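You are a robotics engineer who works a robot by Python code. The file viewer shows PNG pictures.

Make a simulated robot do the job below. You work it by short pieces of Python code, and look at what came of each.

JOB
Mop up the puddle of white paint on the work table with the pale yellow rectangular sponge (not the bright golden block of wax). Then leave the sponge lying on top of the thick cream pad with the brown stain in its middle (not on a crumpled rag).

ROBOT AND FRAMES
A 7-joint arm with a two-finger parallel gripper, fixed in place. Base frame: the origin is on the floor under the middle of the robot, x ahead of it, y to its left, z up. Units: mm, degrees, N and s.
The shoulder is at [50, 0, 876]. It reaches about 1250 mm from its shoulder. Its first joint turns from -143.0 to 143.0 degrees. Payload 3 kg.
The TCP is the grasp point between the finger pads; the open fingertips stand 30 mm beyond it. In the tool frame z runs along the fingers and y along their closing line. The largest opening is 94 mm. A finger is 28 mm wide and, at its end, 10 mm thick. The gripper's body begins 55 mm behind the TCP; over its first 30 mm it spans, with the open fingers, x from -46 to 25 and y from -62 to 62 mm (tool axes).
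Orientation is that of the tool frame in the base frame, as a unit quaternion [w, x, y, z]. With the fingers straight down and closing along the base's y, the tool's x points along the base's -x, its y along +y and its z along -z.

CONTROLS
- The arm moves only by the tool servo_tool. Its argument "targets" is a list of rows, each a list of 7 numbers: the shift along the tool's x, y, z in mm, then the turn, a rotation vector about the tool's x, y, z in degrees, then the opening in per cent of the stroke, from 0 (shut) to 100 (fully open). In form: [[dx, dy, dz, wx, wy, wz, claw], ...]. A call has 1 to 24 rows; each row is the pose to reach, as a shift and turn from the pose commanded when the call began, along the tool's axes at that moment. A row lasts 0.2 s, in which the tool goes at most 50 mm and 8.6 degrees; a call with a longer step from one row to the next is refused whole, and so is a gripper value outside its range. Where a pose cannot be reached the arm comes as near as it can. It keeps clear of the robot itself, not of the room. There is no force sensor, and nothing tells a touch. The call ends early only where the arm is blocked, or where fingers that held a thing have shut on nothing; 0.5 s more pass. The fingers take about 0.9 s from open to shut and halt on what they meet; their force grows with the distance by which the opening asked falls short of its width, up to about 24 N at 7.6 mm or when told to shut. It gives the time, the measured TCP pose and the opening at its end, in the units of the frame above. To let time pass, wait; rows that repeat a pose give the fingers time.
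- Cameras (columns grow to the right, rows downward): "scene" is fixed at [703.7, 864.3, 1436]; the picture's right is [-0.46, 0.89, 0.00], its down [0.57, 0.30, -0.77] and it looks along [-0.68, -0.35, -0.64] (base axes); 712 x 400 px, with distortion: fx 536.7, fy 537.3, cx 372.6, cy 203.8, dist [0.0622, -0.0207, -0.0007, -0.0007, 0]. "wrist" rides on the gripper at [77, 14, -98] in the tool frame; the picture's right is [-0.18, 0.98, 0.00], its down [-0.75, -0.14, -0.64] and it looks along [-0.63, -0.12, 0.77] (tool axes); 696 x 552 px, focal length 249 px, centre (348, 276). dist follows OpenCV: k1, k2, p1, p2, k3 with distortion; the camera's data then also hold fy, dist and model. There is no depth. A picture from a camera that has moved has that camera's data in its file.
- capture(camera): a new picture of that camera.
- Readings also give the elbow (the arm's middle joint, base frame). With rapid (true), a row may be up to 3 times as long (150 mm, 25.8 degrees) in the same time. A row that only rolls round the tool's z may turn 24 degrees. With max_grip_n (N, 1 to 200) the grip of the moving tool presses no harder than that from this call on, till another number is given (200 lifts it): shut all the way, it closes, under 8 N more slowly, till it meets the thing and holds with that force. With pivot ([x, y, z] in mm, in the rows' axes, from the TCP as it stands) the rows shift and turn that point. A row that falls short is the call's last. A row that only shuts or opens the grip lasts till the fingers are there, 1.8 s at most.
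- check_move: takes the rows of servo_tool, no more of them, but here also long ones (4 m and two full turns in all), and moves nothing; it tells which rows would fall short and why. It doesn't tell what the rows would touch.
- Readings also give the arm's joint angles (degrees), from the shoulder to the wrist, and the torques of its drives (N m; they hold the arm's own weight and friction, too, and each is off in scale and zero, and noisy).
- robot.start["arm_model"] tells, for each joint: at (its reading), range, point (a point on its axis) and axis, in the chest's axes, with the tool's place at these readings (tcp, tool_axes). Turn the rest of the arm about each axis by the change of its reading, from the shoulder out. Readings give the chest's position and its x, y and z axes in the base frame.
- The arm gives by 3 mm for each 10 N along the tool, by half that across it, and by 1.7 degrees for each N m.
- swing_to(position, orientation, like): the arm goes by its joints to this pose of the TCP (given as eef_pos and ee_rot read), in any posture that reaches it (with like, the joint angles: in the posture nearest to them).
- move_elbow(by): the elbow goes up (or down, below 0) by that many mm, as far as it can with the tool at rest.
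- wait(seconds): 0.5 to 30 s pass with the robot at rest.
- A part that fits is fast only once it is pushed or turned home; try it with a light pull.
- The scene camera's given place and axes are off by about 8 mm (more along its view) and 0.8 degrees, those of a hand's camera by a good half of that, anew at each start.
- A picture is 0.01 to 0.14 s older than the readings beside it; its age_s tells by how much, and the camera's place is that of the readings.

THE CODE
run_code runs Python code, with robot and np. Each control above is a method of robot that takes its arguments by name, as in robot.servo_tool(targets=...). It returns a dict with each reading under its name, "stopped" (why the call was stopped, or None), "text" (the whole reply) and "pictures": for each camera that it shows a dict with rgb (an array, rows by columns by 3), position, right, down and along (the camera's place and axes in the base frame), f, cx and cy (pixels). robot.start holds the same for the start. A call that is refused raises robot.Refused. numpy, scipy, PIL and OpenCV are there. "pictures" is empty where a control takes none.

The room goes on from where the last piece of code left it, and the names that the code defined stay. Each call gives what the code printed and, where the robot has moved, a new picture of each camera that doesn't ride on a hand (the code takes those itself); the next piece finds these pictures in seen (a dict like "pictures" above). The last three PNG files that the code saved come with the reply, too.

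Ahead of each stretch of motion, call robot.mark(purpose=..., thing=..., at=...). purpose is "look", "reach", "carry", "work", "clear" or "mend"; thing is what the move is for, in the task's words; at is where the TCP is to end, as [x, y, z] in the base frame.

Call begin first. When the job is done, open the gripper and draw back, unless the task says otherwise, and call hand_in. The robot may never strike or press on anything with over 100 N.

Request:
begin()

```text
The code runs in /workdir/runs/start0.
time: 0.0
eef_pos: [237.4, 500.9, 1030.3]
ee_rot: [0.0, 0.0, 1.0, 0.0]
finger_gap: 93.9
joint angles: [-67.6, 6.3, -2.2, 25.0, 4.8, 20.5, 66.7]
joint torques: [-0.19, -15.34, -0.6, -6.95, 0.09, -0.03, -0.22]
elbow: [151.2, 305.9, 1438.3]
chest position: [0.7, -0.2, 961.6]
chest axes: [[1.0, -0.0001, 0.0], [0.0001, 1.0, -0.0001], [0.0, 0.0001, 1.0]]
at 0 s; pictures: scene
```

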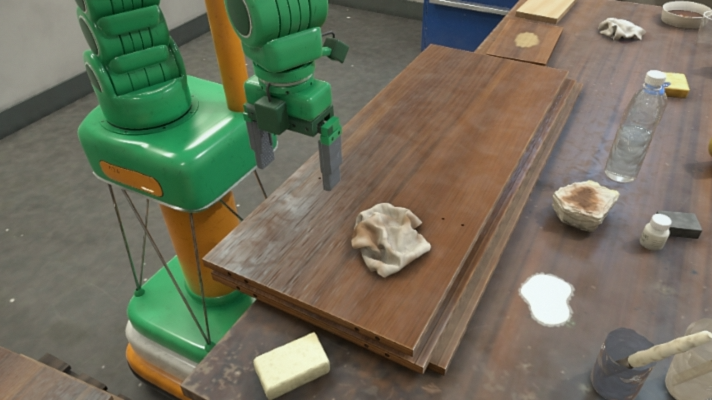

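```python
from PIL import Image
import cv2
s=robot.start
print({k:v for k,v in s.items() if k not in('pictures',)})
p=s['pictures']['scene']
print({k:v for k,v in p.items() if k!='rgb'})
Image.fromarray(p['rgb']).resize((1780,1000),Image.LANCZOS).save('scene.png')
w=robot.capture(camera='wrist')
pw=w['pictures']['wrist']
print({k:v for k,v in pw.items() if k!='rgb'})
Image.fromarray(pw['rgb']).resize((1392,1104),Image.LANCZOS).save('wrist.png')
P0=p;W0=pw
```

```text
{'stopped': None, 'text': 'time: 0.0\neef_pos: [237.4, 500.9, 1030.3]\nee_rot: [0.0, 0.0, 1.0, 0.0]\nfinger_gap: 93.9\njoint angles: [-67.6, 6.3, -2.2, 25.0, 4.8, 20.5, 66.7]\njoint torques: [-0.19, -15.34, -0.6, -6.95, 0.09, -0.03, -0.22]\nelbow: [151.2, 305.9, 1438.3]\nchest position: [0.7, -0.2, 961.6]\nchest axes: [[1.0, -0.0001, 0.0], [0.0001, 1.0, -0.0001], [0.0, 0.0001, 1.0]]', 'time': 0.0, 'eef_pos': [237.4, 500.9, 1030.3], 'ee_rot': [0.0, 0.0, 1.0, 0.0], 'finger_gap': 93.9, 'joint angles': [-67.6, 6.3, -2.2, 25.0, 4.8, 20.5, 66.7], 'joint torques': [-0.19, -15.34, -0.6, -6.95, 0.09, -0.03, -0.22], 'elbow': [151.2, 305.9, 1438.3], 'chest position': [0.7, -0.2, 961.6], 'chest axes': [[1.0, -0.0001, 0.0], [0.0001, 1.0, -0.0001], [0.0, 0.0001, 1.0]], 'arm_model': {'at': [-67.63, 6.27, -2.24, 24.95, 4.85, 20.47, 66.75], 'range': [[-141.0, 141.0], [-24.0, 37.0], [-36.0, 36.0], [-17.0, 37.0], [-164.0, 164.0], [-39.0, 39.0], [-172.0, 172.0]], 'point': [[50.0, -0.1, -84.8], [60.1, 24.6, 161.4], [77.3, 74.6, 316.3], [152.2, 304.0, 476.6], [180.6, 370.0, 437.4], [236.9, 501.3, 265.9], [236.9, 501.4, 205.9]], 'axis': [[0.0, 0.0001, -1.0], [-2.7742, 1.1418, 0.0], [0.7205, 1.7506, -0.6451], [-3.726, 1.4246, -0.2959], [0.3465, 0.8069, -0.4785], [-2.7564, 1.1841, 0.0007], [-0.0002, 0.0002, -1.0]], 'slides': [False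, False, False, False, False, False, False], 'tcp': [236.9, 501.4, 70.9], 'tool_axes': [[-1.0, -0.0001, 0.0002], [-0.0001, 1.0, 0.0002], [-0.0002, 0.0002, -1.0]]}}
{'position': array([ 703.7,  864.3, 1436. ]), 'right': array([-0.4622,  0.8868,  0.    ]), 'down': array([ 0.5707,  0.2974, -0.7654]), 'along': array([-0.6787, -0.3538, -0.6435]), 'f': 536.7, 'cx': 372.6, 'cy': 203.8, 'fy': 537.3, 'dist': array([ 0.0622, -0.0207, -0.0007, -0.0007,  0.    ]), 'model': 'radial', 'age_s': 0.083}
{'position': array([ 159.7,  514.8, 1129.3]), 'right': array([1.837e-01, 9.830e-01, 5.000e-04]), 'down': array([ 0.7535, -0.1411,  0.642 ]), 'along': array([ 0.6312, -0.1176, -0.7666]), 'f': 248.6, 'cx': 348.0, 'cy': 276.0, 'age_s': 0.072}
at 0 s; pictures: scene.png, wrist.png
```

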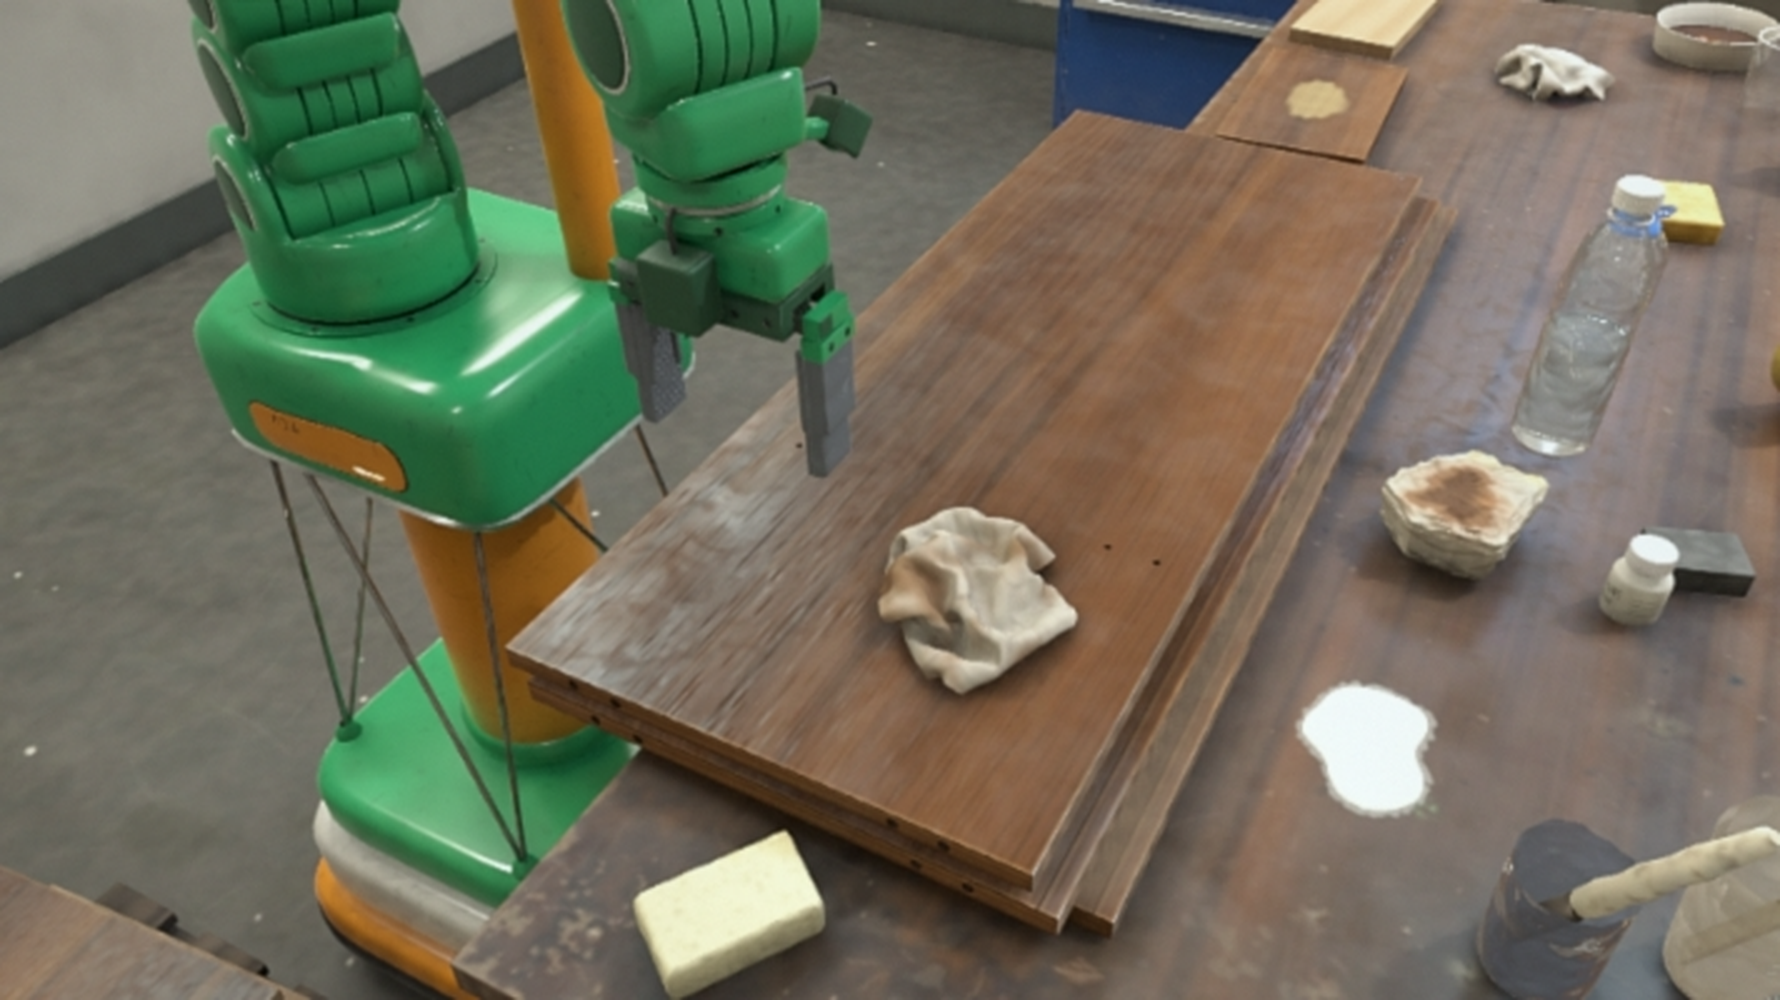

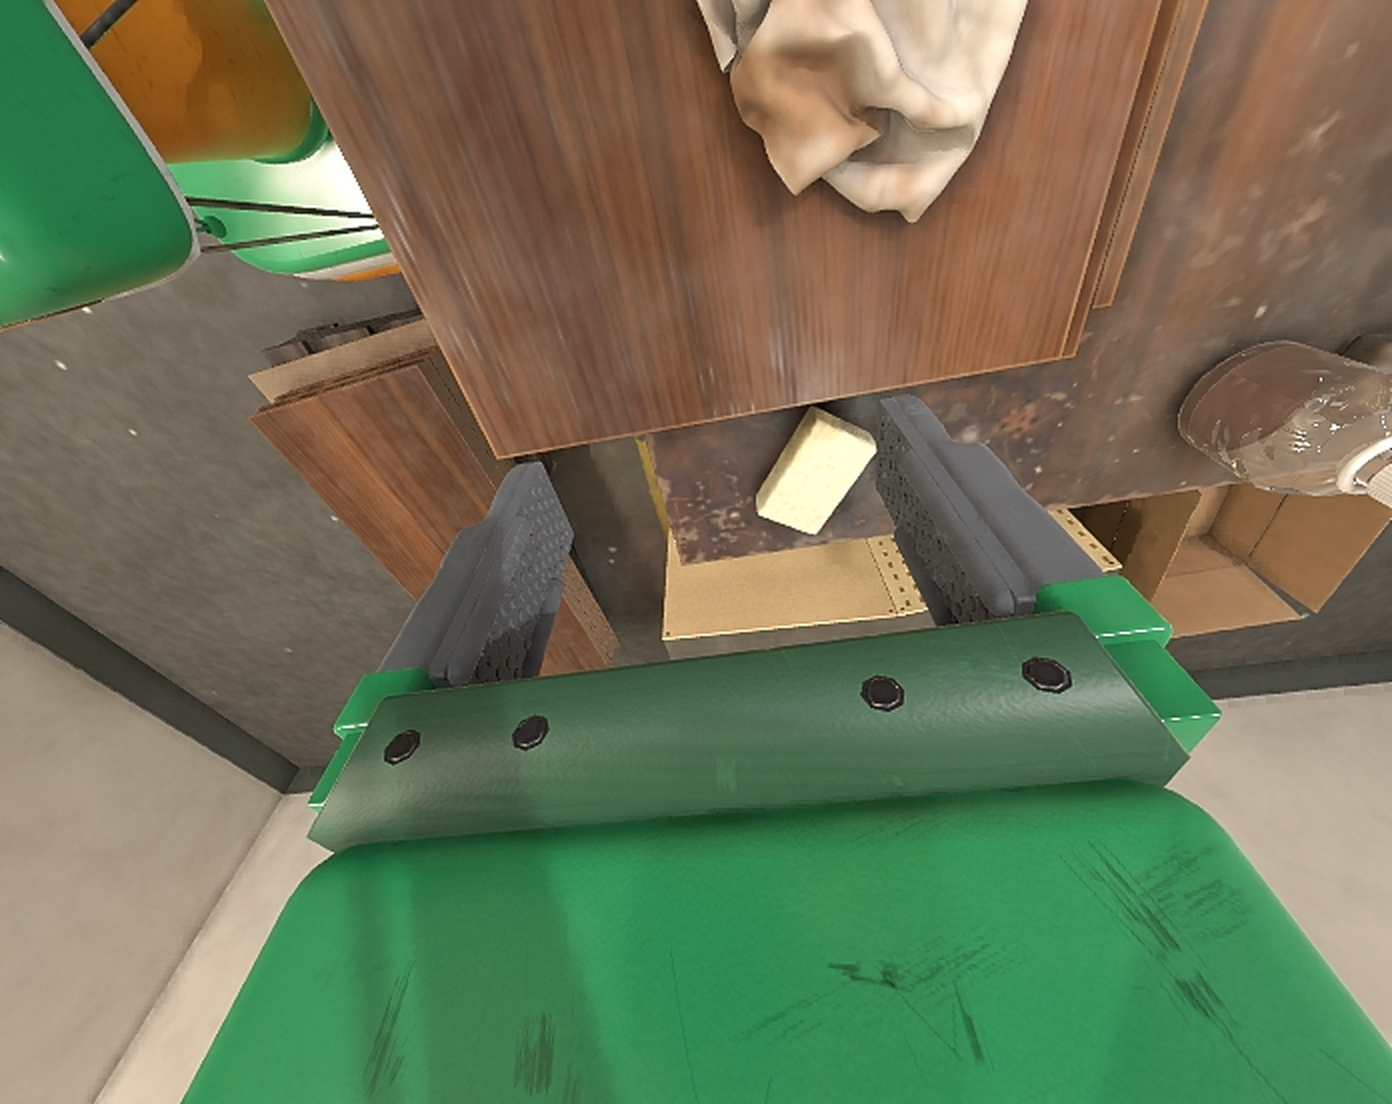

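```python
def ray(p,u,v):
    if 'dist' in p and p.get('dist') is not None:
        K=np.array([[p['f'],0,p['cx']],[0,p.get('fy',p['f']),p['cy']],[0,0,1]])
        x,y=cv2.undistortPoints(np.array([[[u,v]]],float),K,np.array(p['dist']))[0,0]
    else:
        x=(u-p['cx'])/p['f'];y=(v-p['cy'])/p['f']
    d=np.array(p['along'])+x*np.array(p['right'])+y*np.array(p['down'])
    return np.array(p['position'],float),d/np.linalg.norm(d)
def onz(p,u,v,z):
    o,d=ray(p,u,v);return o+d*(z-o[2])/d[2]
def tri(*obs):
    A=np.zeros((3,3));b=np.zeros(3);R=[]
    for p,u,v in obs:
        o,d=ray(p,u,v);M=np.eye(3)-np.outer(d,d);A+=M;b+=M@o;R.append((o,M))
    x=np.linalg.solve(A,b)
    return x.round(1),[round(float(np.linalg.norm(M@(x-o))),1) for o,M in R]
def proj(p,X):
    d=np.array(X,float)-p['position'];z=d@p['along'];x=d@p['right']/z;y=d@p['down']/z
    if p.get('dist') is not None:
        k1,k2,p1,p2,k3=p['dist'];r=x*x+y*y;c=1+k1*r+k2*r*r
        x,y=x*c+2*p1*x*y+p2*(r+2*x*x),y*c+p1*(r+2*y*y)+2*p2*x*y
    return np.array([p['cx']+p['f']*x,p['cy']+p.get('fy',p['f'])*y])
from PIL import ImageDraw
def crop(p,box,name,k=8,step=10,pts=()):
    x0,y0,x1,y1=box
    im=Image.fromarray(p['rgb']).crop(box).resize(((x1-x0)*k,(y1-y0)*k),Image.BICUBIC)
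    d=ImageDraw.Draw(im)
    for x in range((x0//step+1)*step,x1,step):
        X=(x-x0+.5)*k;d.line([X,0,X,8],fill='cyan');d.text((X+2,8),str(x),fill='cyan')
        for y in range((y0//step+1)*step,y1,step):
            Y=(y-y0+.5)*k;d.ellipse([X-1,Y-1,X+1,Y+1],fill='cyan')
    for y in range((y0//step+1)*step,y1,step):
        Y=(y-y0+.5)*k;d.line([0,Y,8,Y],fill='cyan');d.text((10,Y-4),str(y),fill='cyan')
    for u,v in pts:
        X=(u-x0+.5)*k;Y=(v-y0+.5)*k;d.ellipse([X-3,Y-3,X+3,Y+3],outline='red')
    im.save(name)
crop(P0,(235,315,355,400),'a.png',10)
crop(W0,(360,185,460,285),'b.png',10)
crop(P0,(500,160,712,400),'c.png',5)
print(tri((P0,508/2.5-.5,650/2.5-.5),(W0,499/2-.5,457/2-.5)))
print(tri((P0,1032/2.5-.5,877/2.5-.5),(W0,1076/2-.5,355/2-.5)))
print(tri((P0,455/2.5-.5,965/2.5-.5),(W0,682/2-.5,565/2-.5)))
print(tri((P0,1113/2.5-.5,922/2.5-.5),(W0,1113/2-.5,305/2-.5)))
```

```text
(array([300.7, 351.2, 823. ]), [1.9, 1.9])
(array([301.4, 717.2, 825.1]), [2.7, 2.7])
(array([463.7, 445.1, 773.2]), [1.8, 1.8])
(array([286.9, 757.2, 790.5]), [0.7, 0.7])
at 0 s; pictures: a.png, b.png, c.png
```

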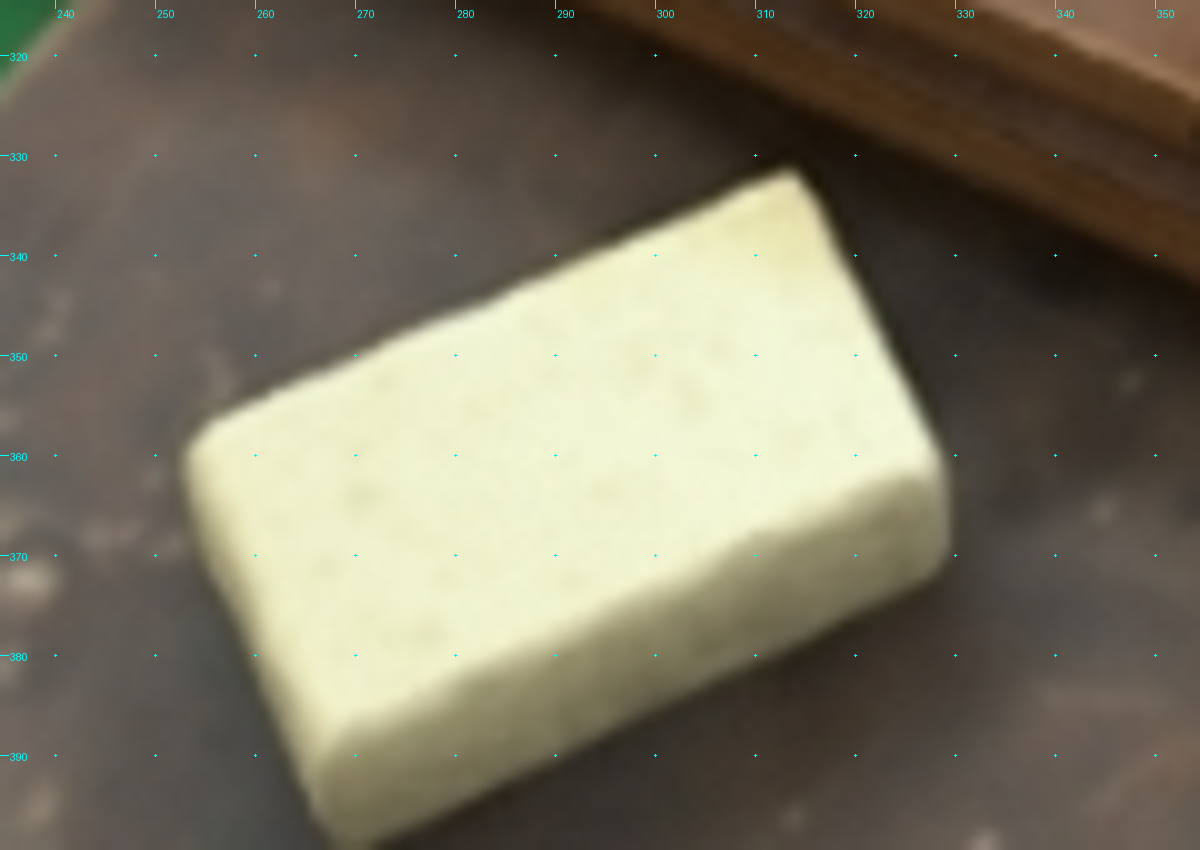

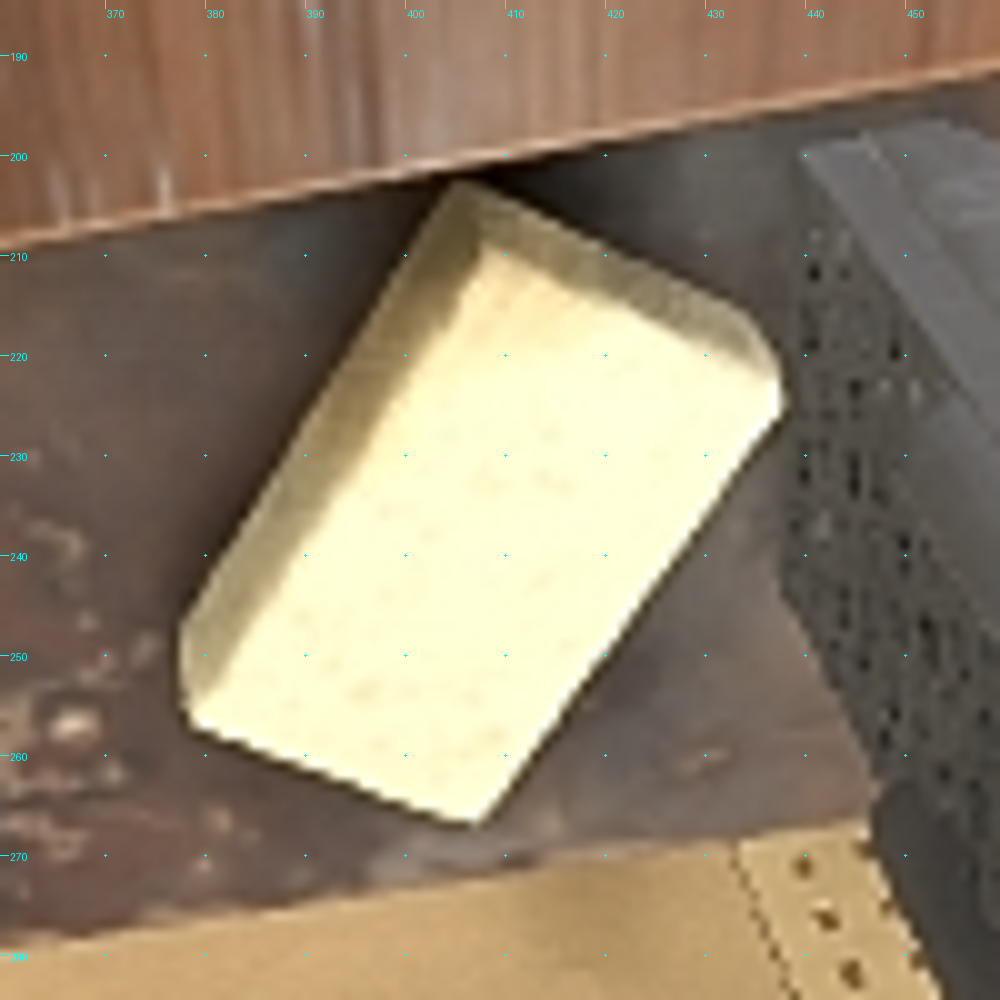

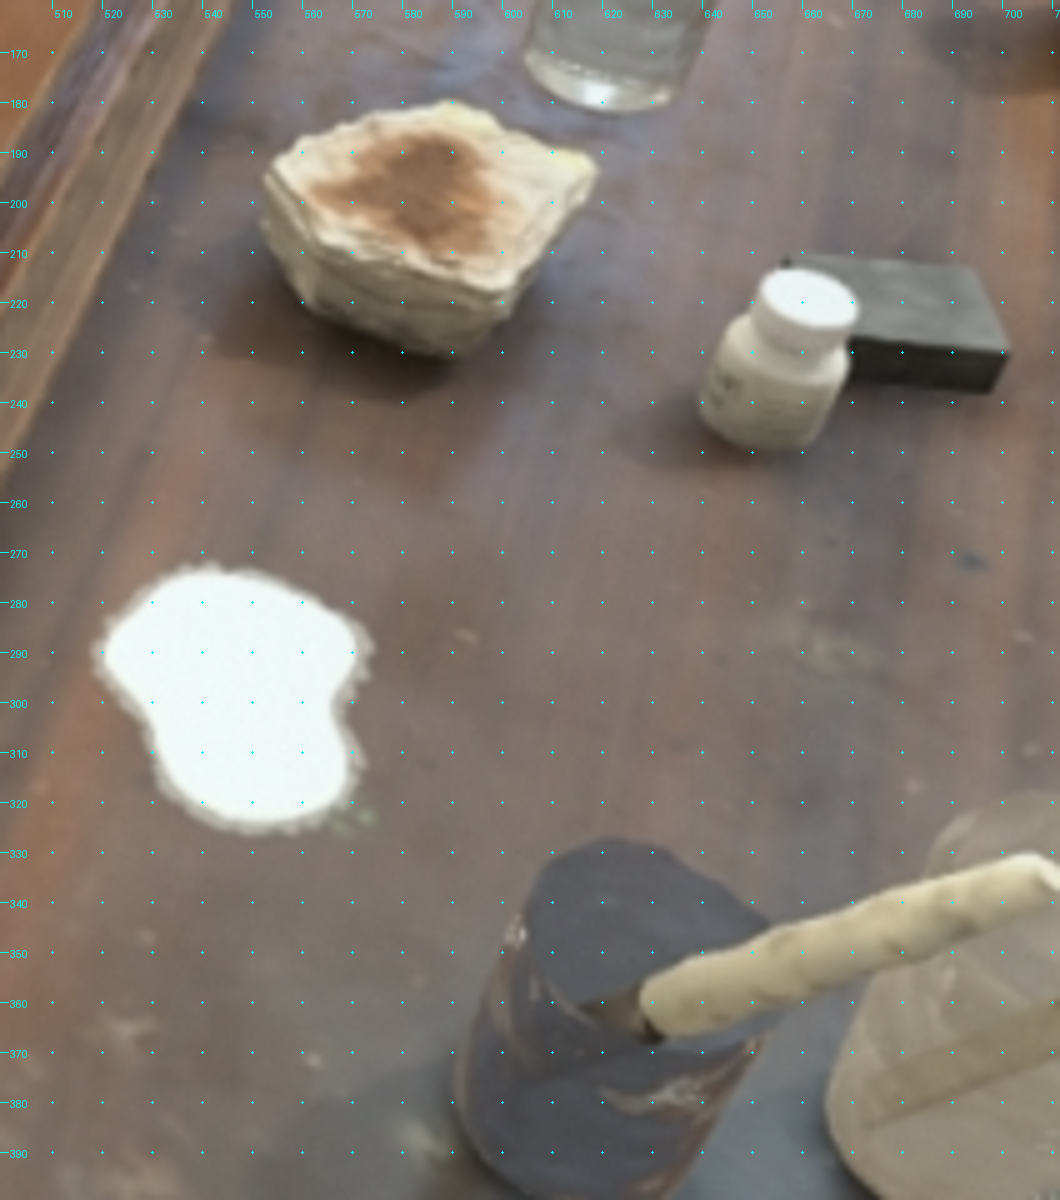

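```python
for a,b in [((313.5,331),(408,209)),((328.5,361),(438.5,224)),((266.5,390),(407,267.5)),((253,358),(378.5,257))]:
    print(tri((P0,*a),(W0,*b)))
ZT=772
print('bottom',onz(W0,405.5,202,ZT),onz(W0,377,248,ZT),onz(W0,435,216,ZT),onz(P0,329,371,ZT),onz(P0,268,401,ZT))
for n,(u,v,z) in dict(p1=(519,290,ZT),p2=(541,273,ZT),p3=(573,288,ZT),p4=(570,316,ZT),p5=(551,326,ZT),p6=(532,315,ZT),pc=(547,298,ZT),padb=(590,231,ZT),padb2=(562,222,ZT),pad1=(553,194,815),pad2=(590,180,815),pad3=(619,192,815),pad4=(600,217,815),pad5=(563,208,815),bottle=(620,171,ZT),bcap=(656,76,990),pill=(652,240,ZT),can=(615,380,ZT),cantop=(630,350,860),brush=(712,335,950),jar=(690,385,ZT),boardfar=(432,44,824),boardfar2=(568,70,824),lowfar=(583,83,790),rag=(390,240,850),stone=(698,238,ZT)).items():
    print(n,onz(P0,u,v,z).round(0))
print('jar',onz(W0,590,205,ZT+20),onz(W0,640,172,ZT+20))
```

```text
(array([324.1, 570.4, 801.6]), [0.7, 0.7])
(array([356.2, 614.2, 800.8]), [1.2, 1.2])
(array([429.3, 565.6, 801.1]), [0.8, 0.8])
(array([399. , 521. , 801.3]), [0.7, 0.7])
bottom [327.38146711 571.42704059 772.        ] [401.53250606 520.3211826  772.        ] [358.88075388 615.80603227 772.        ] [353.13181379 612.88999038 772.        ] [428.51632303 564.11955047 772.        ]
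p1 [ 85. 807. 772.]
p2 [ 32. 829. 772.]
p3 [ 41. 882. 772.]
p4 [100. 890. 772.]
p5 [132. 869. 772.]
p6 [125. 839. 772.]
pc [ 81. 851. 772.]
padb [-110.  881.  772.]
padb2 [-111.  832.  772.]
pad1 [-128.  802.  815.]
pad2 [-202.  853.  815.]
pad3 [-189.  906.  815.]
pad4 [-102.  888.  815.]
pad5 [-97. 827. 815.]
bottle [-323.  900.  772.]
bcap [-306.  900.  990.]
pill [-136.  980.  772.]
can [182. 966. 772.]
cantop [199. 963. 860.]
brush [ 217. 1021.  950.]
jar [ 142. 1055.  772.]
boardfar [-614.  360.  824.]
boardfar2 [-622.  720.  824.]
lowfar [-640.  761.  790.]
rag [151. 607. 850.]
stone [-178. 1049.  772.]
jar [371.01211    827.27952023 792.        ] [333.06243945 872.13388058 792.        ]
at 0 s; pictures: none, as the robot has not moved
```

```python
from scipy.spatial.transform import Rotation as Rot
from scipy.interpolate import PchipInterpolator, CubicSpline
R0=Rot.from_matrix(np.diag([-1.,1,-1]))
def Ry(yaw): return Rot.from_euler('z',yaw,degrees=True)*R0
cmd=dict(p=np.array([237.4,500.9,1030.3]),yaw=0.,g=100.)
def rows_of(path):
    R=Ry(cmd['yaw']);rows=[]
    for x,y,z,yaw,g in path:
        d=R.inv().apply(np.array([x,y,z])-cmd['p'])
        rows.append([*map(float,d),0.,0.,float(-(yaw-cmd['yaw'])),float(np.clip(g,0,100))])
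    return rows
def smooth(wps,n):
    W=np.array([[*cmd['p'],cmd['yaw'],cmd['g']]]+[list(w) for w in wps],float)
    seg=np.maximum(np.linalg.norm(np.diff(W[:,:3],axis=0),axis=1),1e-3)
    s=np.r_[0,np.cumsum(seg)];s/=s[-1]
    t=np.arange(1,n+1)/n;u=0.5-0.5*np.cos(np.pi*t)
    return PchipInterpolator(s,W)(u)
def show(r):
    print({k:r[k] for k in('time','stopped','eef_pos','ee_rot','finger_gap','joint angles','joint torques','elbow')})
def go(path,**kw):
    r=robot.servo_tool(targets=rows_of(path),**kw)
    l=path[-1];cmd.update(p=np.array(l[:3],float),yaw=float(l[3]),g=float(l[4]))
    show(r);print('cmd',cmd)
    if r['stopped']: print(r['text'])
    return r
def wrist(name='wrist.png'):
    p=robot.capture(camera='wrist')['pictures']['wrist']
    Image.fromarray(p['rgb']).resize((1392,1104),Image.LANCZOS).save(name);return p
print(robot.check_move(targets=rows_of([[377,568,885,-34.4,90],[377,568,811,-34.4,90],[377,568,930,-34.4,90],[230,790,930,-20,90],[80,850,880,0,90],[80,850,808,0,90],[30,890,808,0,90],[-145,855,900,0,90],[-145,855,850,0,90]]))['text'])
path=smooth([[377,568,880,-34.4,88]],9)
robot.mark(purpose='reach',thing='pale yellow sponge',at=[377,568,811])
r=go(path)
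W1=wrist()
```

```text
would fall short: row 7, 8, 9 (row 7: the arm can't take that pose from this posture; short by 29.0 mm and 0.0 degrees; no clear posture reaches the last pose from here; it does with the tool turned by [0.0, 15.0, 0.0] degrees about the base axes)
{'time': 2.3, 'stopped': None, 'eef_pos': [377.1, 569.2, 880.4], 'ee_rot': [0.001, 0.293, 0.956, -0.002], 'finger_gap': 84.1, 'joint angles': [-54.0, 14.4, -6.1, 20.6, 10.9, 18.1, 90.1], 'joint torques': [-0.43, -20.53, 0.89, -7.48, 0.01, 0.39, -0.25], 'elbow': [267.1, 410.0, 1308.1]}
cmd {'p': array([377., 568., 880.]), 'yaw': -34.4, 'g': 88.0}
at 2 s; pictures: scene, wrist.png
```

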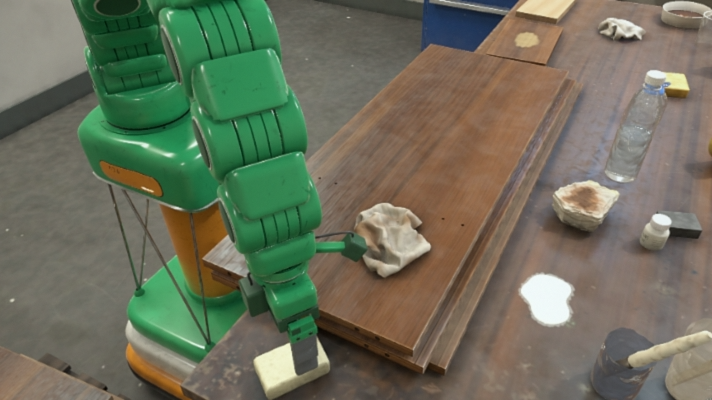

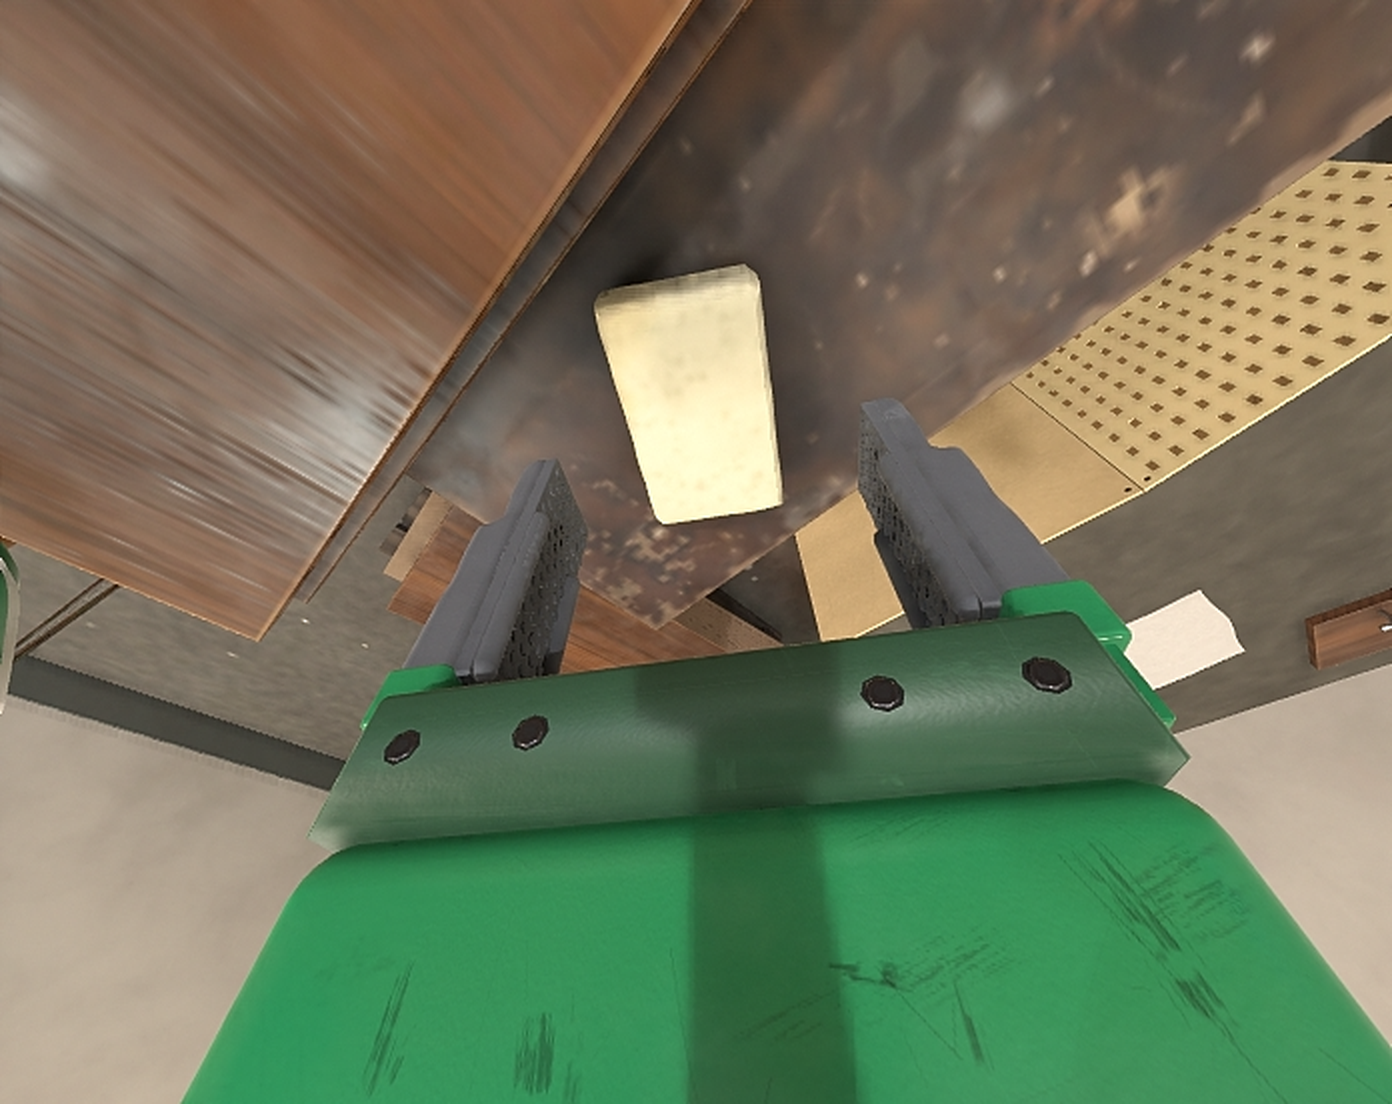

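```python
cmd['tilt']=0.
def RR(yaw,tilt): return Ry(yaw)*Rot.from_euler('y',tilt,degrees=True)
def rows_of(path):
    R=RR(cmd['yaw'],cmd['tilt']);rows=[]
    for x,y,z,yaw,tilt,g in path:
        d=R.inv().apply(np.array([x,y,z])-cmd['p'])
        w=(R.inv()*RR(yaw,tilt)).as_rotvec(degrees=True)
        rows.append([*map(float,d),*map(float,w),float(np.clip(g,0,100))])
    return rows
def cur(): return [*cmd['p'],cmd['yaw'],cmd['tilt'],cmd['g']]
def smooth(wps,n):
    W=np.array([cur()]+[list(w) for w in wps],float)
    seg=np.maximum(np.linalg.norm(np.diff(W[:,:3],axis=0),axis=1),1e-3)
    s=np.r_[0,np.cumsum(seg)];s/=s[-1]
    t=np.arange(1,n+1)/n;u=0.5-0.5*np.cos(np.pi*t)
    return PchipInterpolator(s,W)(u)
def go(path,**kw):
    r=robot.servo_tool(targets=rows_of(path),**kw)
    l=path[-1];cmd.update(p=np.array(l[:3],float),yaw=float(l[3]),tilt=float(l[4]),g=float(l[5]))
    show(r);print('cmd',cmd)
    if r['stopped']: print(r['text'])
    return r
print(RR(-90,15).as_matrix().round(2))
for T in (10,15,20,25):
    print(T,robot.check_move(targets=rows_of([[382,565,811,-34.4,T,90],[382,565,900,-34.4,T,90],[230,760,930,-65,T,90],[80,850,880,-90,T,90],[140,850,808,-90,T,90],[140,890,808,-90,T,90],[10,890,808,-90,T,90],[10,890,900,-90,T,90],[-150,865,900,-80,T,90],[-150,865,850,-80,T,90],[-145,830,960,-80,T,90]]))['text'])
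crop(W1,(280,115,410,275),'a.png',7)
for u,v in [(298,154),(379.5,141),(391,251.5),(329,262)]:
    print(onz(W1,u,v,801).round(1))
print(tri((W1,329,262),(W0,378.5,257)),tri((W1,391,251.5),(W0,407,267.5)))
print('table corner',tri((W1,656/2-.5,629/2-.5),(W0,682/2-.5,565/2-.5)),tri((W1,656/2-.5,629/2-.5),(P0,455/2.5-.5,965/2.5-.5)))
print('board corner',tri((W1,260/2-.5,640/2-.5),(W0,499/2-.5,457/2-.5)))
def ortho(p,z,x0,x1,y0,y1,k=3):
    xs=np.arange(x0,x1,1/k);ys=np.arange(y0,y1,1/k)
    Y,X=np.meshgrid(ys,xs)
    uv=proj(p,np.stack([X,Y,np.full_like(X,z)],-1))
    return cv2.remap(p['rgb'],uv[0].astype('f4'),uv[1].astype('f4'),cv2.INTER_CUBIC)
for z in range(760,786,2):
    a=ortho(W0,z,340,450,690,790,1).mean(2);b=ortho(W1,z,340,450,690,790,1).mean(2)
    a-=cv2.GaussianBlur(a,(0,0),6);b-=cv2.GaussianBlur(b,(0,0),6)
    c=ortho(W0,z,390,455,455,510,1).mean(2);d=ortho(W1,z,390,455,455,510,1).mean(2)
    c-=cv2.GaussianBlur(c,(0,0),6);d-=cv2.GaussianBlur(d,(0,0),6)
    print(z,np.corrcoef(a.ravel(),b.ravel())[0,1].round(2),np.corrcoef(c.ravel(),d.ravel())[0,1].round(2))
Image.fromarray(np.vstack([ortho(W0,772,300,480,430,830),ortho(W1,772,300,480,430,830)])).save('b.png')
```

```text
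[[-0.    1.   -0.  ]
 [ 0.97  0.    0.26]
 [ 0.26  0.   -0.97]]
10 would fall short: row 4, 5, 7, 8, 9, 10, 11 (row 4: the arm would meet the robot's body; short by 20.0 mm and 3.0 degrees; no clear posture reaches the last pose from here; it does with the tool turned by [15.0, 3.0, 0.0] degrees about the base axes)
15 would fall short: row 4, 5, 7, 8, 9, 10, 11 (row 4: the arm would meet the robot's body; short by 19.0 mm and 3.0 degrees; another posture of the arm reaches the last pose)
20 would fall short: row 4, 5, 7, 8, 9, 10, 11 (row 4: joint 7 at its end (1 is at the shoulder); short by 15.0 mm and 2.0 degrees; another posture of the arm reaches the last pose)
25 would fall short: row 4, 7, 8, 9, 10, 11 (row 4: joint 7 at its end (1 is at the shoulder); short by 8.0 mm and 1.0 degrees; another posture of the arm reaches the last pose)
[330.1 569.6 801. ]
[362.1 612.7 801. ]
[434.5 564.6 801. ]
[404.6 518.3 801. ]
(array([402.4, 519.6, 800.7]), [2.2, 2.2]) (array([433.6, 564.9, 799.2]), [1.8, 1.8])
table corner (array([467.6, 442.8, 773.4]), [2.2, 2.2]) (array([465.2, 449.3, 779.9]), [1.7, 1.7])
board corner (array([304.3, 347.3, 822.7]), [2.5, 2.5])
760 0.08 0.06
762 0.05 0.05
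764 0.03 0.04
766 0.0 0.0
768 -0.02 -0.06
770 -0.03 -0.13
772 -0.04 -0.19
774 -0.03 -0.22
776 -0.03 -0.22
778 -0.03 -0.18
780 -0.02 -0.14
782 -0.02 -0.09
784 -0.01 -0.06
at 2 s; pictures: scene, a.png, b.png
```

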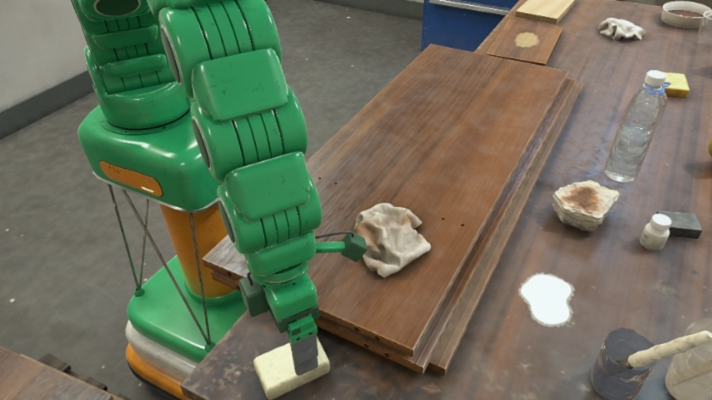

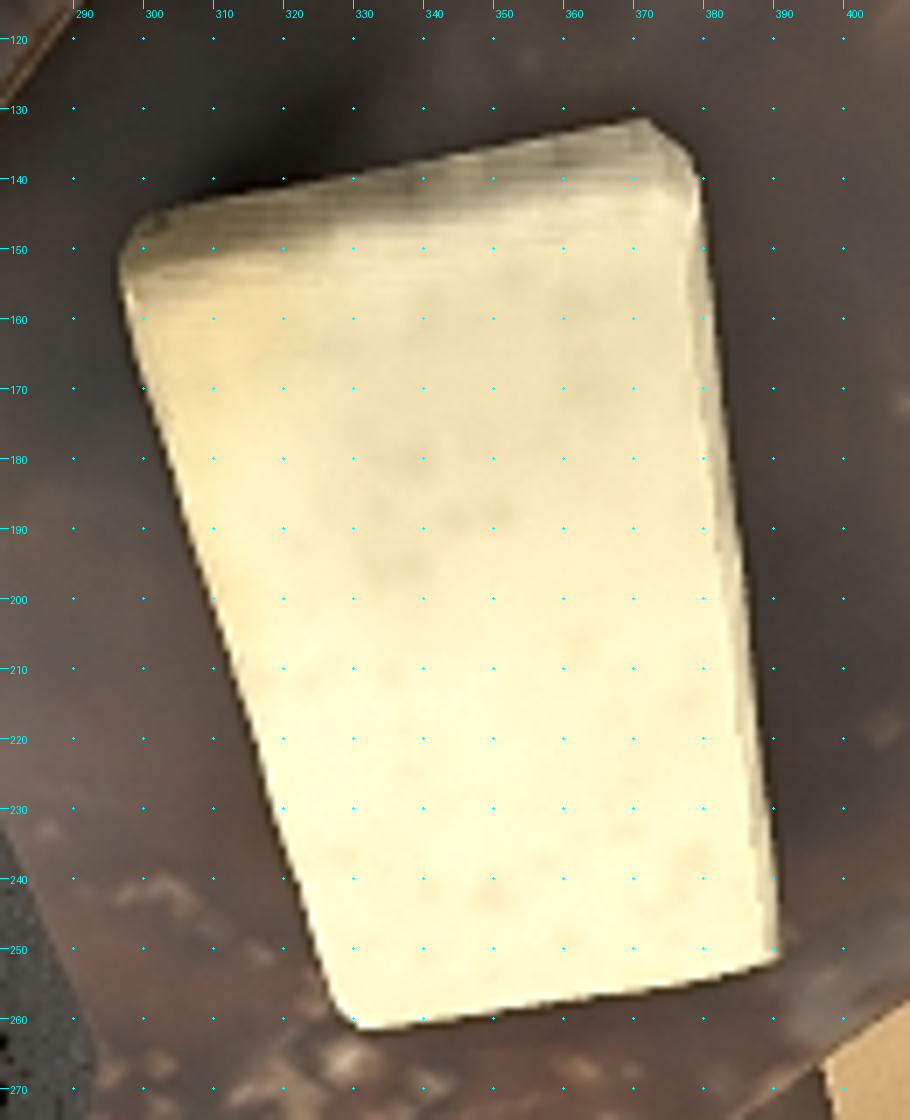

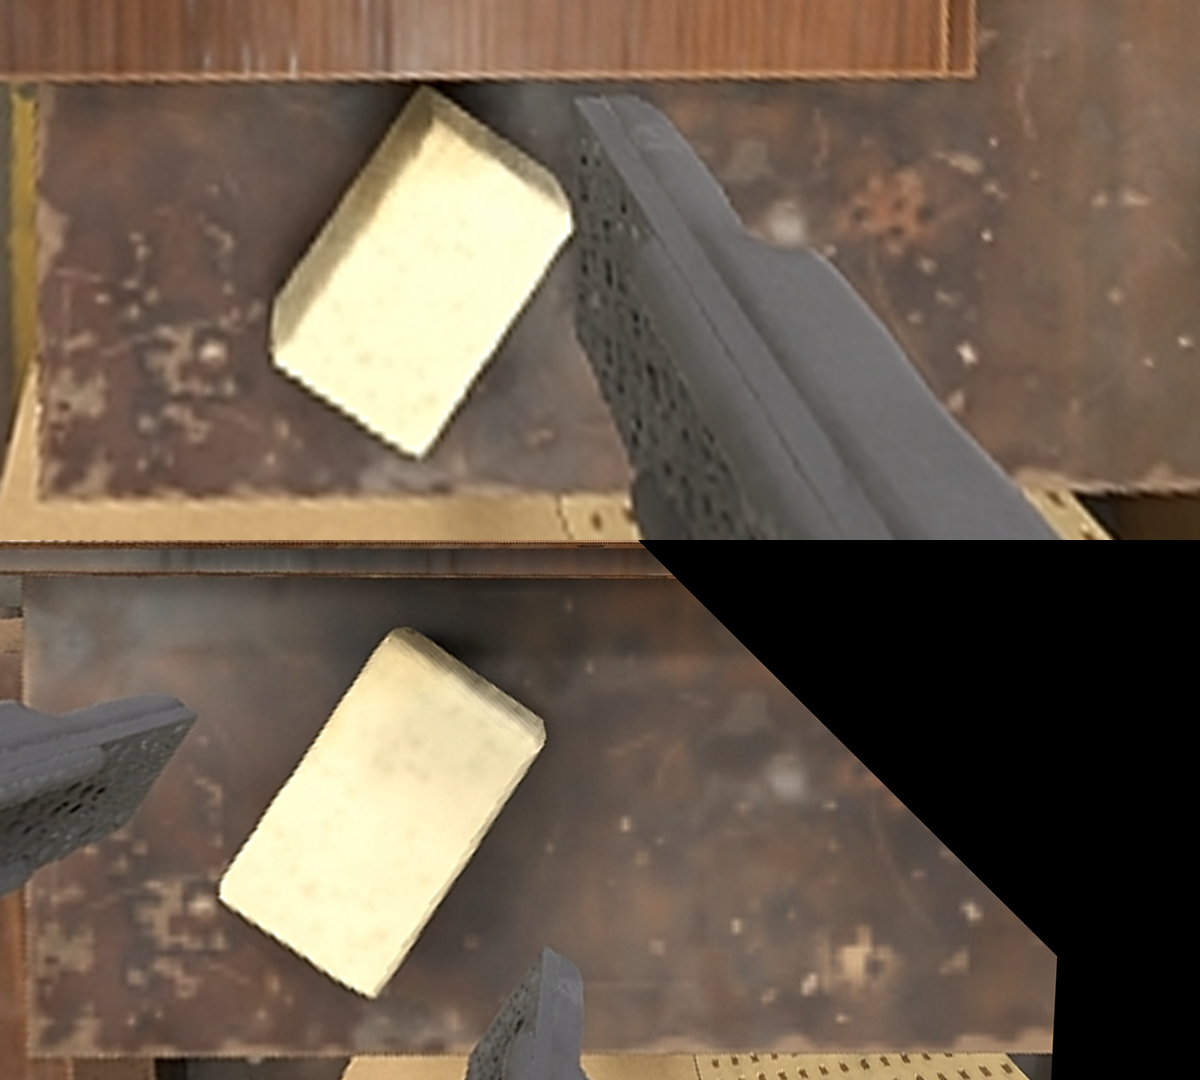

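```python
for T,Y,Y2 in ((20,-70,-60),(20,-60,-50),(25,-70,-60),(25,-60,-50),(25,-50,-40),(-20,90,103),(-15,90,103),(-25,90,103)):
    print(T,Y,robot.check_move(targets=rows_of([[382,565,811,-34.4,T,90],[382,565,900,-34.4,T,90],[230,760,930,(Y-34)/2,T,90],[80,850,880,Y,T,90],[140,850,808,Y,T,90],[140,890,808,Y,T,90],[10,890,808,Y,T,90],[10,890,900,Y,T,90],[-150,865,900,Y2,T,90],[-150,865,850,Y2,T,90],[-145,830,960,Y2,T,90]]))['text'])
# matched table features
def o2w(px,py): return np.array([300+py/3,430+px/3,772])
obs=[]
A=ortho(W0,772,300,480,430,830).astype('f4').mean(2);B=ortho(W1,772,300,480,430,830).astype('f4').mean(2)
for px,py in [(212,352),(222,243),(193,423),(75,390),(968,352),(925,266),(748,160),(380,475),(130,295),(540,436)]:
    h=18;t=A[py-h:py+h+1,px-h:px+h+1];S=25
    m=cv2.matchTemplate(B[py-h-S:py+h+S+1,px-h-S:px+h+S+1],t,cv2.TM_CCOEFF_NORMED)
    _,v,_,l=cv2.minMaxLoc(m);dx,dy=l[0]-S,l[1]-S
    print(px,py,round(v,2),dx,dy)
    if v>.7: obs.append((proj(W0,o2w(px,py)),proj(W1,o2w(px+dx,py+dy))))
crop(W1,(250,190,470,300),'a.png',6)
crop(P0,(230,100,360,200),'b.png',9,pts=[proj(P0,[237.4+a,500.9+b,1000.3]) for a in(-14,14) for b in(-57,-47,47,57)])
Rm=Rot.from_quat([0.293,0.956,-0.002,0.001])
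crop(W1,(250,190,470,300),'a.png',6,pts=[proj(W1,np.array(r['eef_pos'])+Rm.apply([a,b,30])) for a in(-14,14) for b in(-52,-42,42,52)])
print({k:v for k,v in W1.items() if k!='rgb'})
```

```text
20 -70 every row is in reach
20 -60 every row is in reach
25 -70 every row is in reach
25 -60 every row is in reach
25 -50 every row is in reach
-20 90 every row is in reach
-15 90 every row is in reach
-25 90 every row is in reach
212 352 0.95 -12 14
222 243 0.95 -11 11
193 423 0.96 -10 15
75 390 0.98 -12 14
968 352 0.98 4 18
925 266 0.12 -25 6
748 160 0.93 -1 12
380 475 0.94 -9 15
130 295 0.92 -11 12
540 436 0.29 13 -16
{'position': array([322.3, 624.2, 978.3]), 'right': array([ 0.7044,  0.7098, -0.0014]), 'down': array([ 0.5437, -0.5383,  0.6439]), 'along': array([ 0.4562, -0.4544, -0.765 ]), 'f': 248.6, 'cx': 348.0, 'cy': 276.0, 'age_s': 0.074}
at 2 s; pictures: scene, b.png, a.png
```

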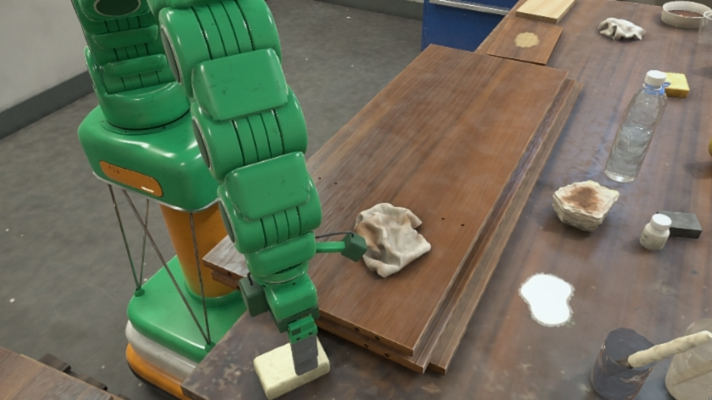

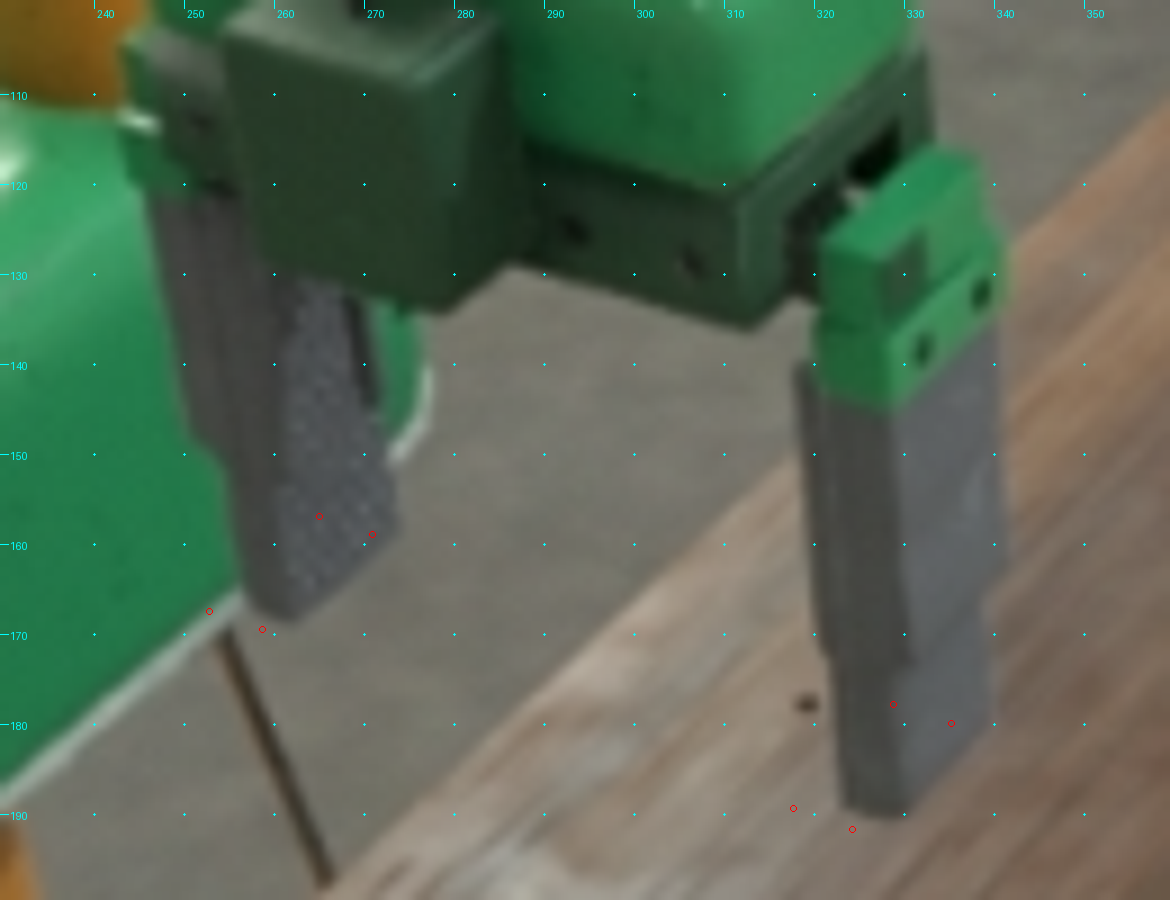

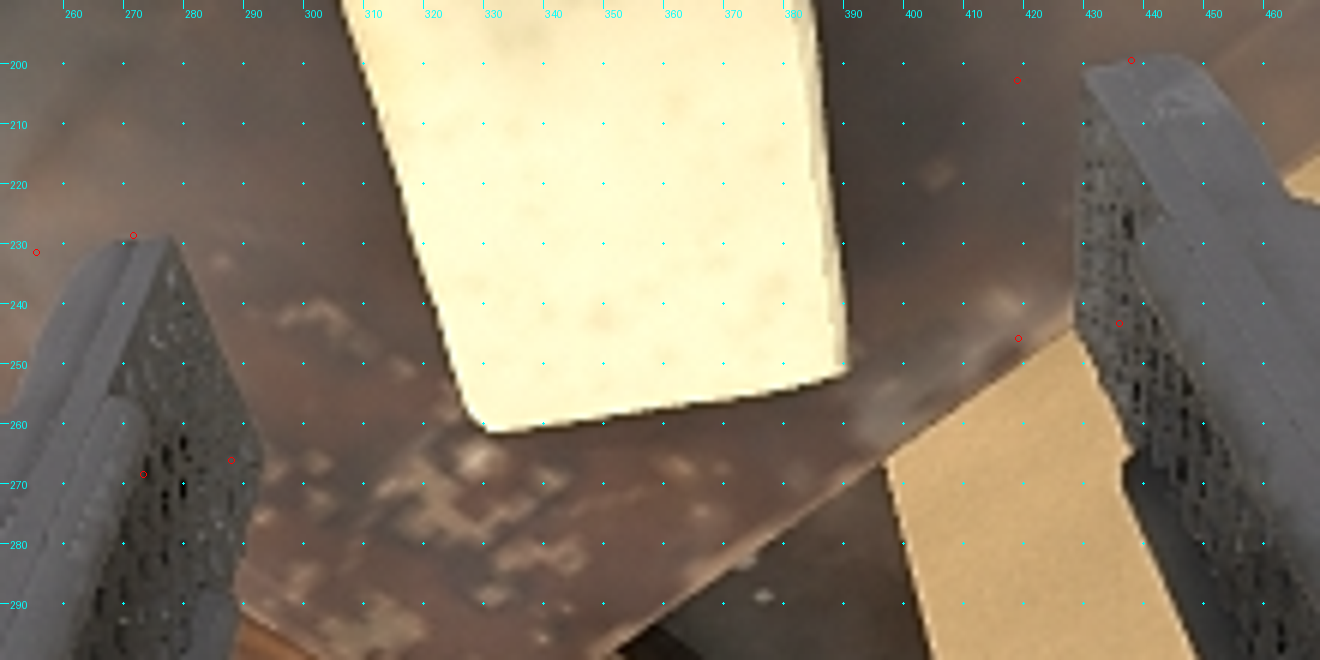

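```python
from scipy.optimize import least_squares
def corr(p,e):
    M=np.array([p['right'],p['down'],p['along']]).T
    M2=M@Rot.from_rotvec(e[3:],degrees=True).as_matrix()
    q=dict(p);q['position']=p['position']+M@e[:3];q['right'],q['down'],q['along']=M2.T
    return q
e1=np.array([377.1,569.2,880.4])
cams=dict(P=P0,W0=W0,W1=W1)
known=[('W1',e1+Rm.apply(a),b) for a,b in [((14,-42,30),(278,228.5)),((14,42,30),(430,200.5)),((-14,42,30),(428.5,244)),((-14,-42,30),(294,265.5))]]
known+=[('P',np.array([237.4+a[0],500.9+a[1],1000.8]),b) for a,b in [((14,-47),(262,169)),((-14,-47),(274,158)),((14,47),(323,189)),((14,57),(329,191)),((-14,57),(339.5,180))]]
pts=[('T',dict(W0=a,W1=b)) for a,b in obs]
pts+=[('T',dict(W1=(327.5,314),W0=(340.5,282),P=(181.5,385.5))),
('B',dict(P=(202.7,259.5),W0=(249,228),W1=(129.5,319.5))),('B',dict(P=(412.3,350.3),W0=(537.5,177))),
('S',dict(P=(313.5,331),W0=(408,209),W1=(296.5,154))),('S',dict(P=(328.5,361),W0=(438.5,224),W1=(379.5,141))),('S',dict(P=(266.5,390),W0=(407,267.5),W1=(391,251.5))),('S',dict(P=(253,358),W0=(378.5,257),W1=(329,262)))]
pts[0][1]['P']=(237.5,372.3)
def BA():
    names=[k for k in cams if k!='P']
    x0=np.r_[np.zeros(12),772,823,801,np.zeros(6*len(names))];n0=len(x0)
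    for t,o in pts:
        k=list(o)[0];x0=np.r_[x0,onz(cams[k],*o[k],dict(T=772,B=823,S=801).get(t,810))]
    def CC(x):
        C={'P':corr(P0,x[6:12])}
        for i,k in enumerate(names): C[k]=corr(cams[k],x[:6]+x[15+6*i:21+6*i])
        return C
    def f(x):
        C=CC(x)
        res=[x[:6]/[3,3,4,.4,.4,.4],x[6:12]/[6,6,9,.6,.6,.6],x[15:n0]/np.tile([.5,.5,.5,.12,.12,.12],len(names))]
        for k,X,uv in known: res.append((proj(C[k],X)-uv)/1.0)
        for i,(t,o) in enumerate(pts):
            X=x[n0+3*i:n0+3*i+3]
            if t in 'TBS': res.append([(X[2]-x[12+'TBS'.index(t)])/.3])
            for k,uv in o.items(): res.append((proj(C[k],X)-uv)/(1.2 if t!='T' else .5))
        return np.concatenate(res)
    s=least_squares(f,x0,loss='soft_l1');x=s.x
    sd=np.sqrt(np.diag(np.linalg.inv(s.jac.T@s.jac)))
    print(x[:15].round(2),sd[:15].round(2),'cost',s.cost,np.abs(s.fun).max())
    return x,CC(x),x[n0:].reshape(-1,3)
x,C,X=BA();print(X.round(1));print(X[-4:].mean(0))
```

```text
[-4.5800e+00 -7.3000e-01  3.4400e+00 -4.2000e-01 -3.0000e-02  2.6000e-01
 -3.1600e+00 -1.1300e+00  1.1400e+00 -1.7000e-01 -2.2000e-01  5.7000e-01
  7.7548e+02  8.2371e+02  8.0120e+02] [0.98 1.03 1.02 0.26 0.22 0.26 4.8  4.34 3.8  0.34 0.38 0.2  1.4  1.65
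 1.55] cost 10.739022667781088 3.5375589104590217
[[417.8 494.9 775.5]
 [381.7 498.6 775.5]
 [441.5 489.  775.5]
 [430.3 450.1 775.5]
 [419.8 744.6 775.5]
 [355.6 672.1 775.5]
 [458.6 550.1 775.5]
 [398.8 468.5 775.5]
 [466.4 438.9 775.4]
 [303.8 345.7 823.7]
 [304.5 713.4 823.7]
 [328.  564.7 801.2]
 [360.2 607.9 801.2]
 [432.3 559.6 801.2]
 [402.1 514.5 801.2]]
[380.64750458 561.65877289 801.19598664]
at 2 s; pictures: none, as the robot has not moved
```

```python
EW=x[:6].copy();ES=x[6:12].copy()
robot.mark(purpose='reach',thing='pale yellow sponge',at=[385.6,558,815])
r=go(smooth([[384.5,559.3,842,-34.2,18,86],[385.6,558,815,-34.2,20,84]],7))
W2=wrist()
c=corr(W2,EW)
crop(W2,(200,100,520,380),'a.png',4,step=20,pts=[proj(c,q) for q in X[-4:]])
```

```text
{'time': 4.1, 'stopped': None, 'eef_pos': [385.5, 559.8, 817.2], 'ee_rot': [-0.166, 0.29, 0.941, 0.053], 'finger_gap': 81.0, 'joint angles': [-57.5, 16.4, 7.4, 21.5, 13.8, 15.9, 71.0], 'joint torques': [-0.77, -22.01, -3.06, -6.9, 0.57, 0.08, -0.28], 'elbow': [373.5, 363.1, 1250.9]}
cmd {'p': array([385.6, 558. , 815. ]), 'yaw': -34.2, 'g': 84.0, 'tilt': 20.0}
at 4 s; pictures: scene, wrist.png, a.png
```

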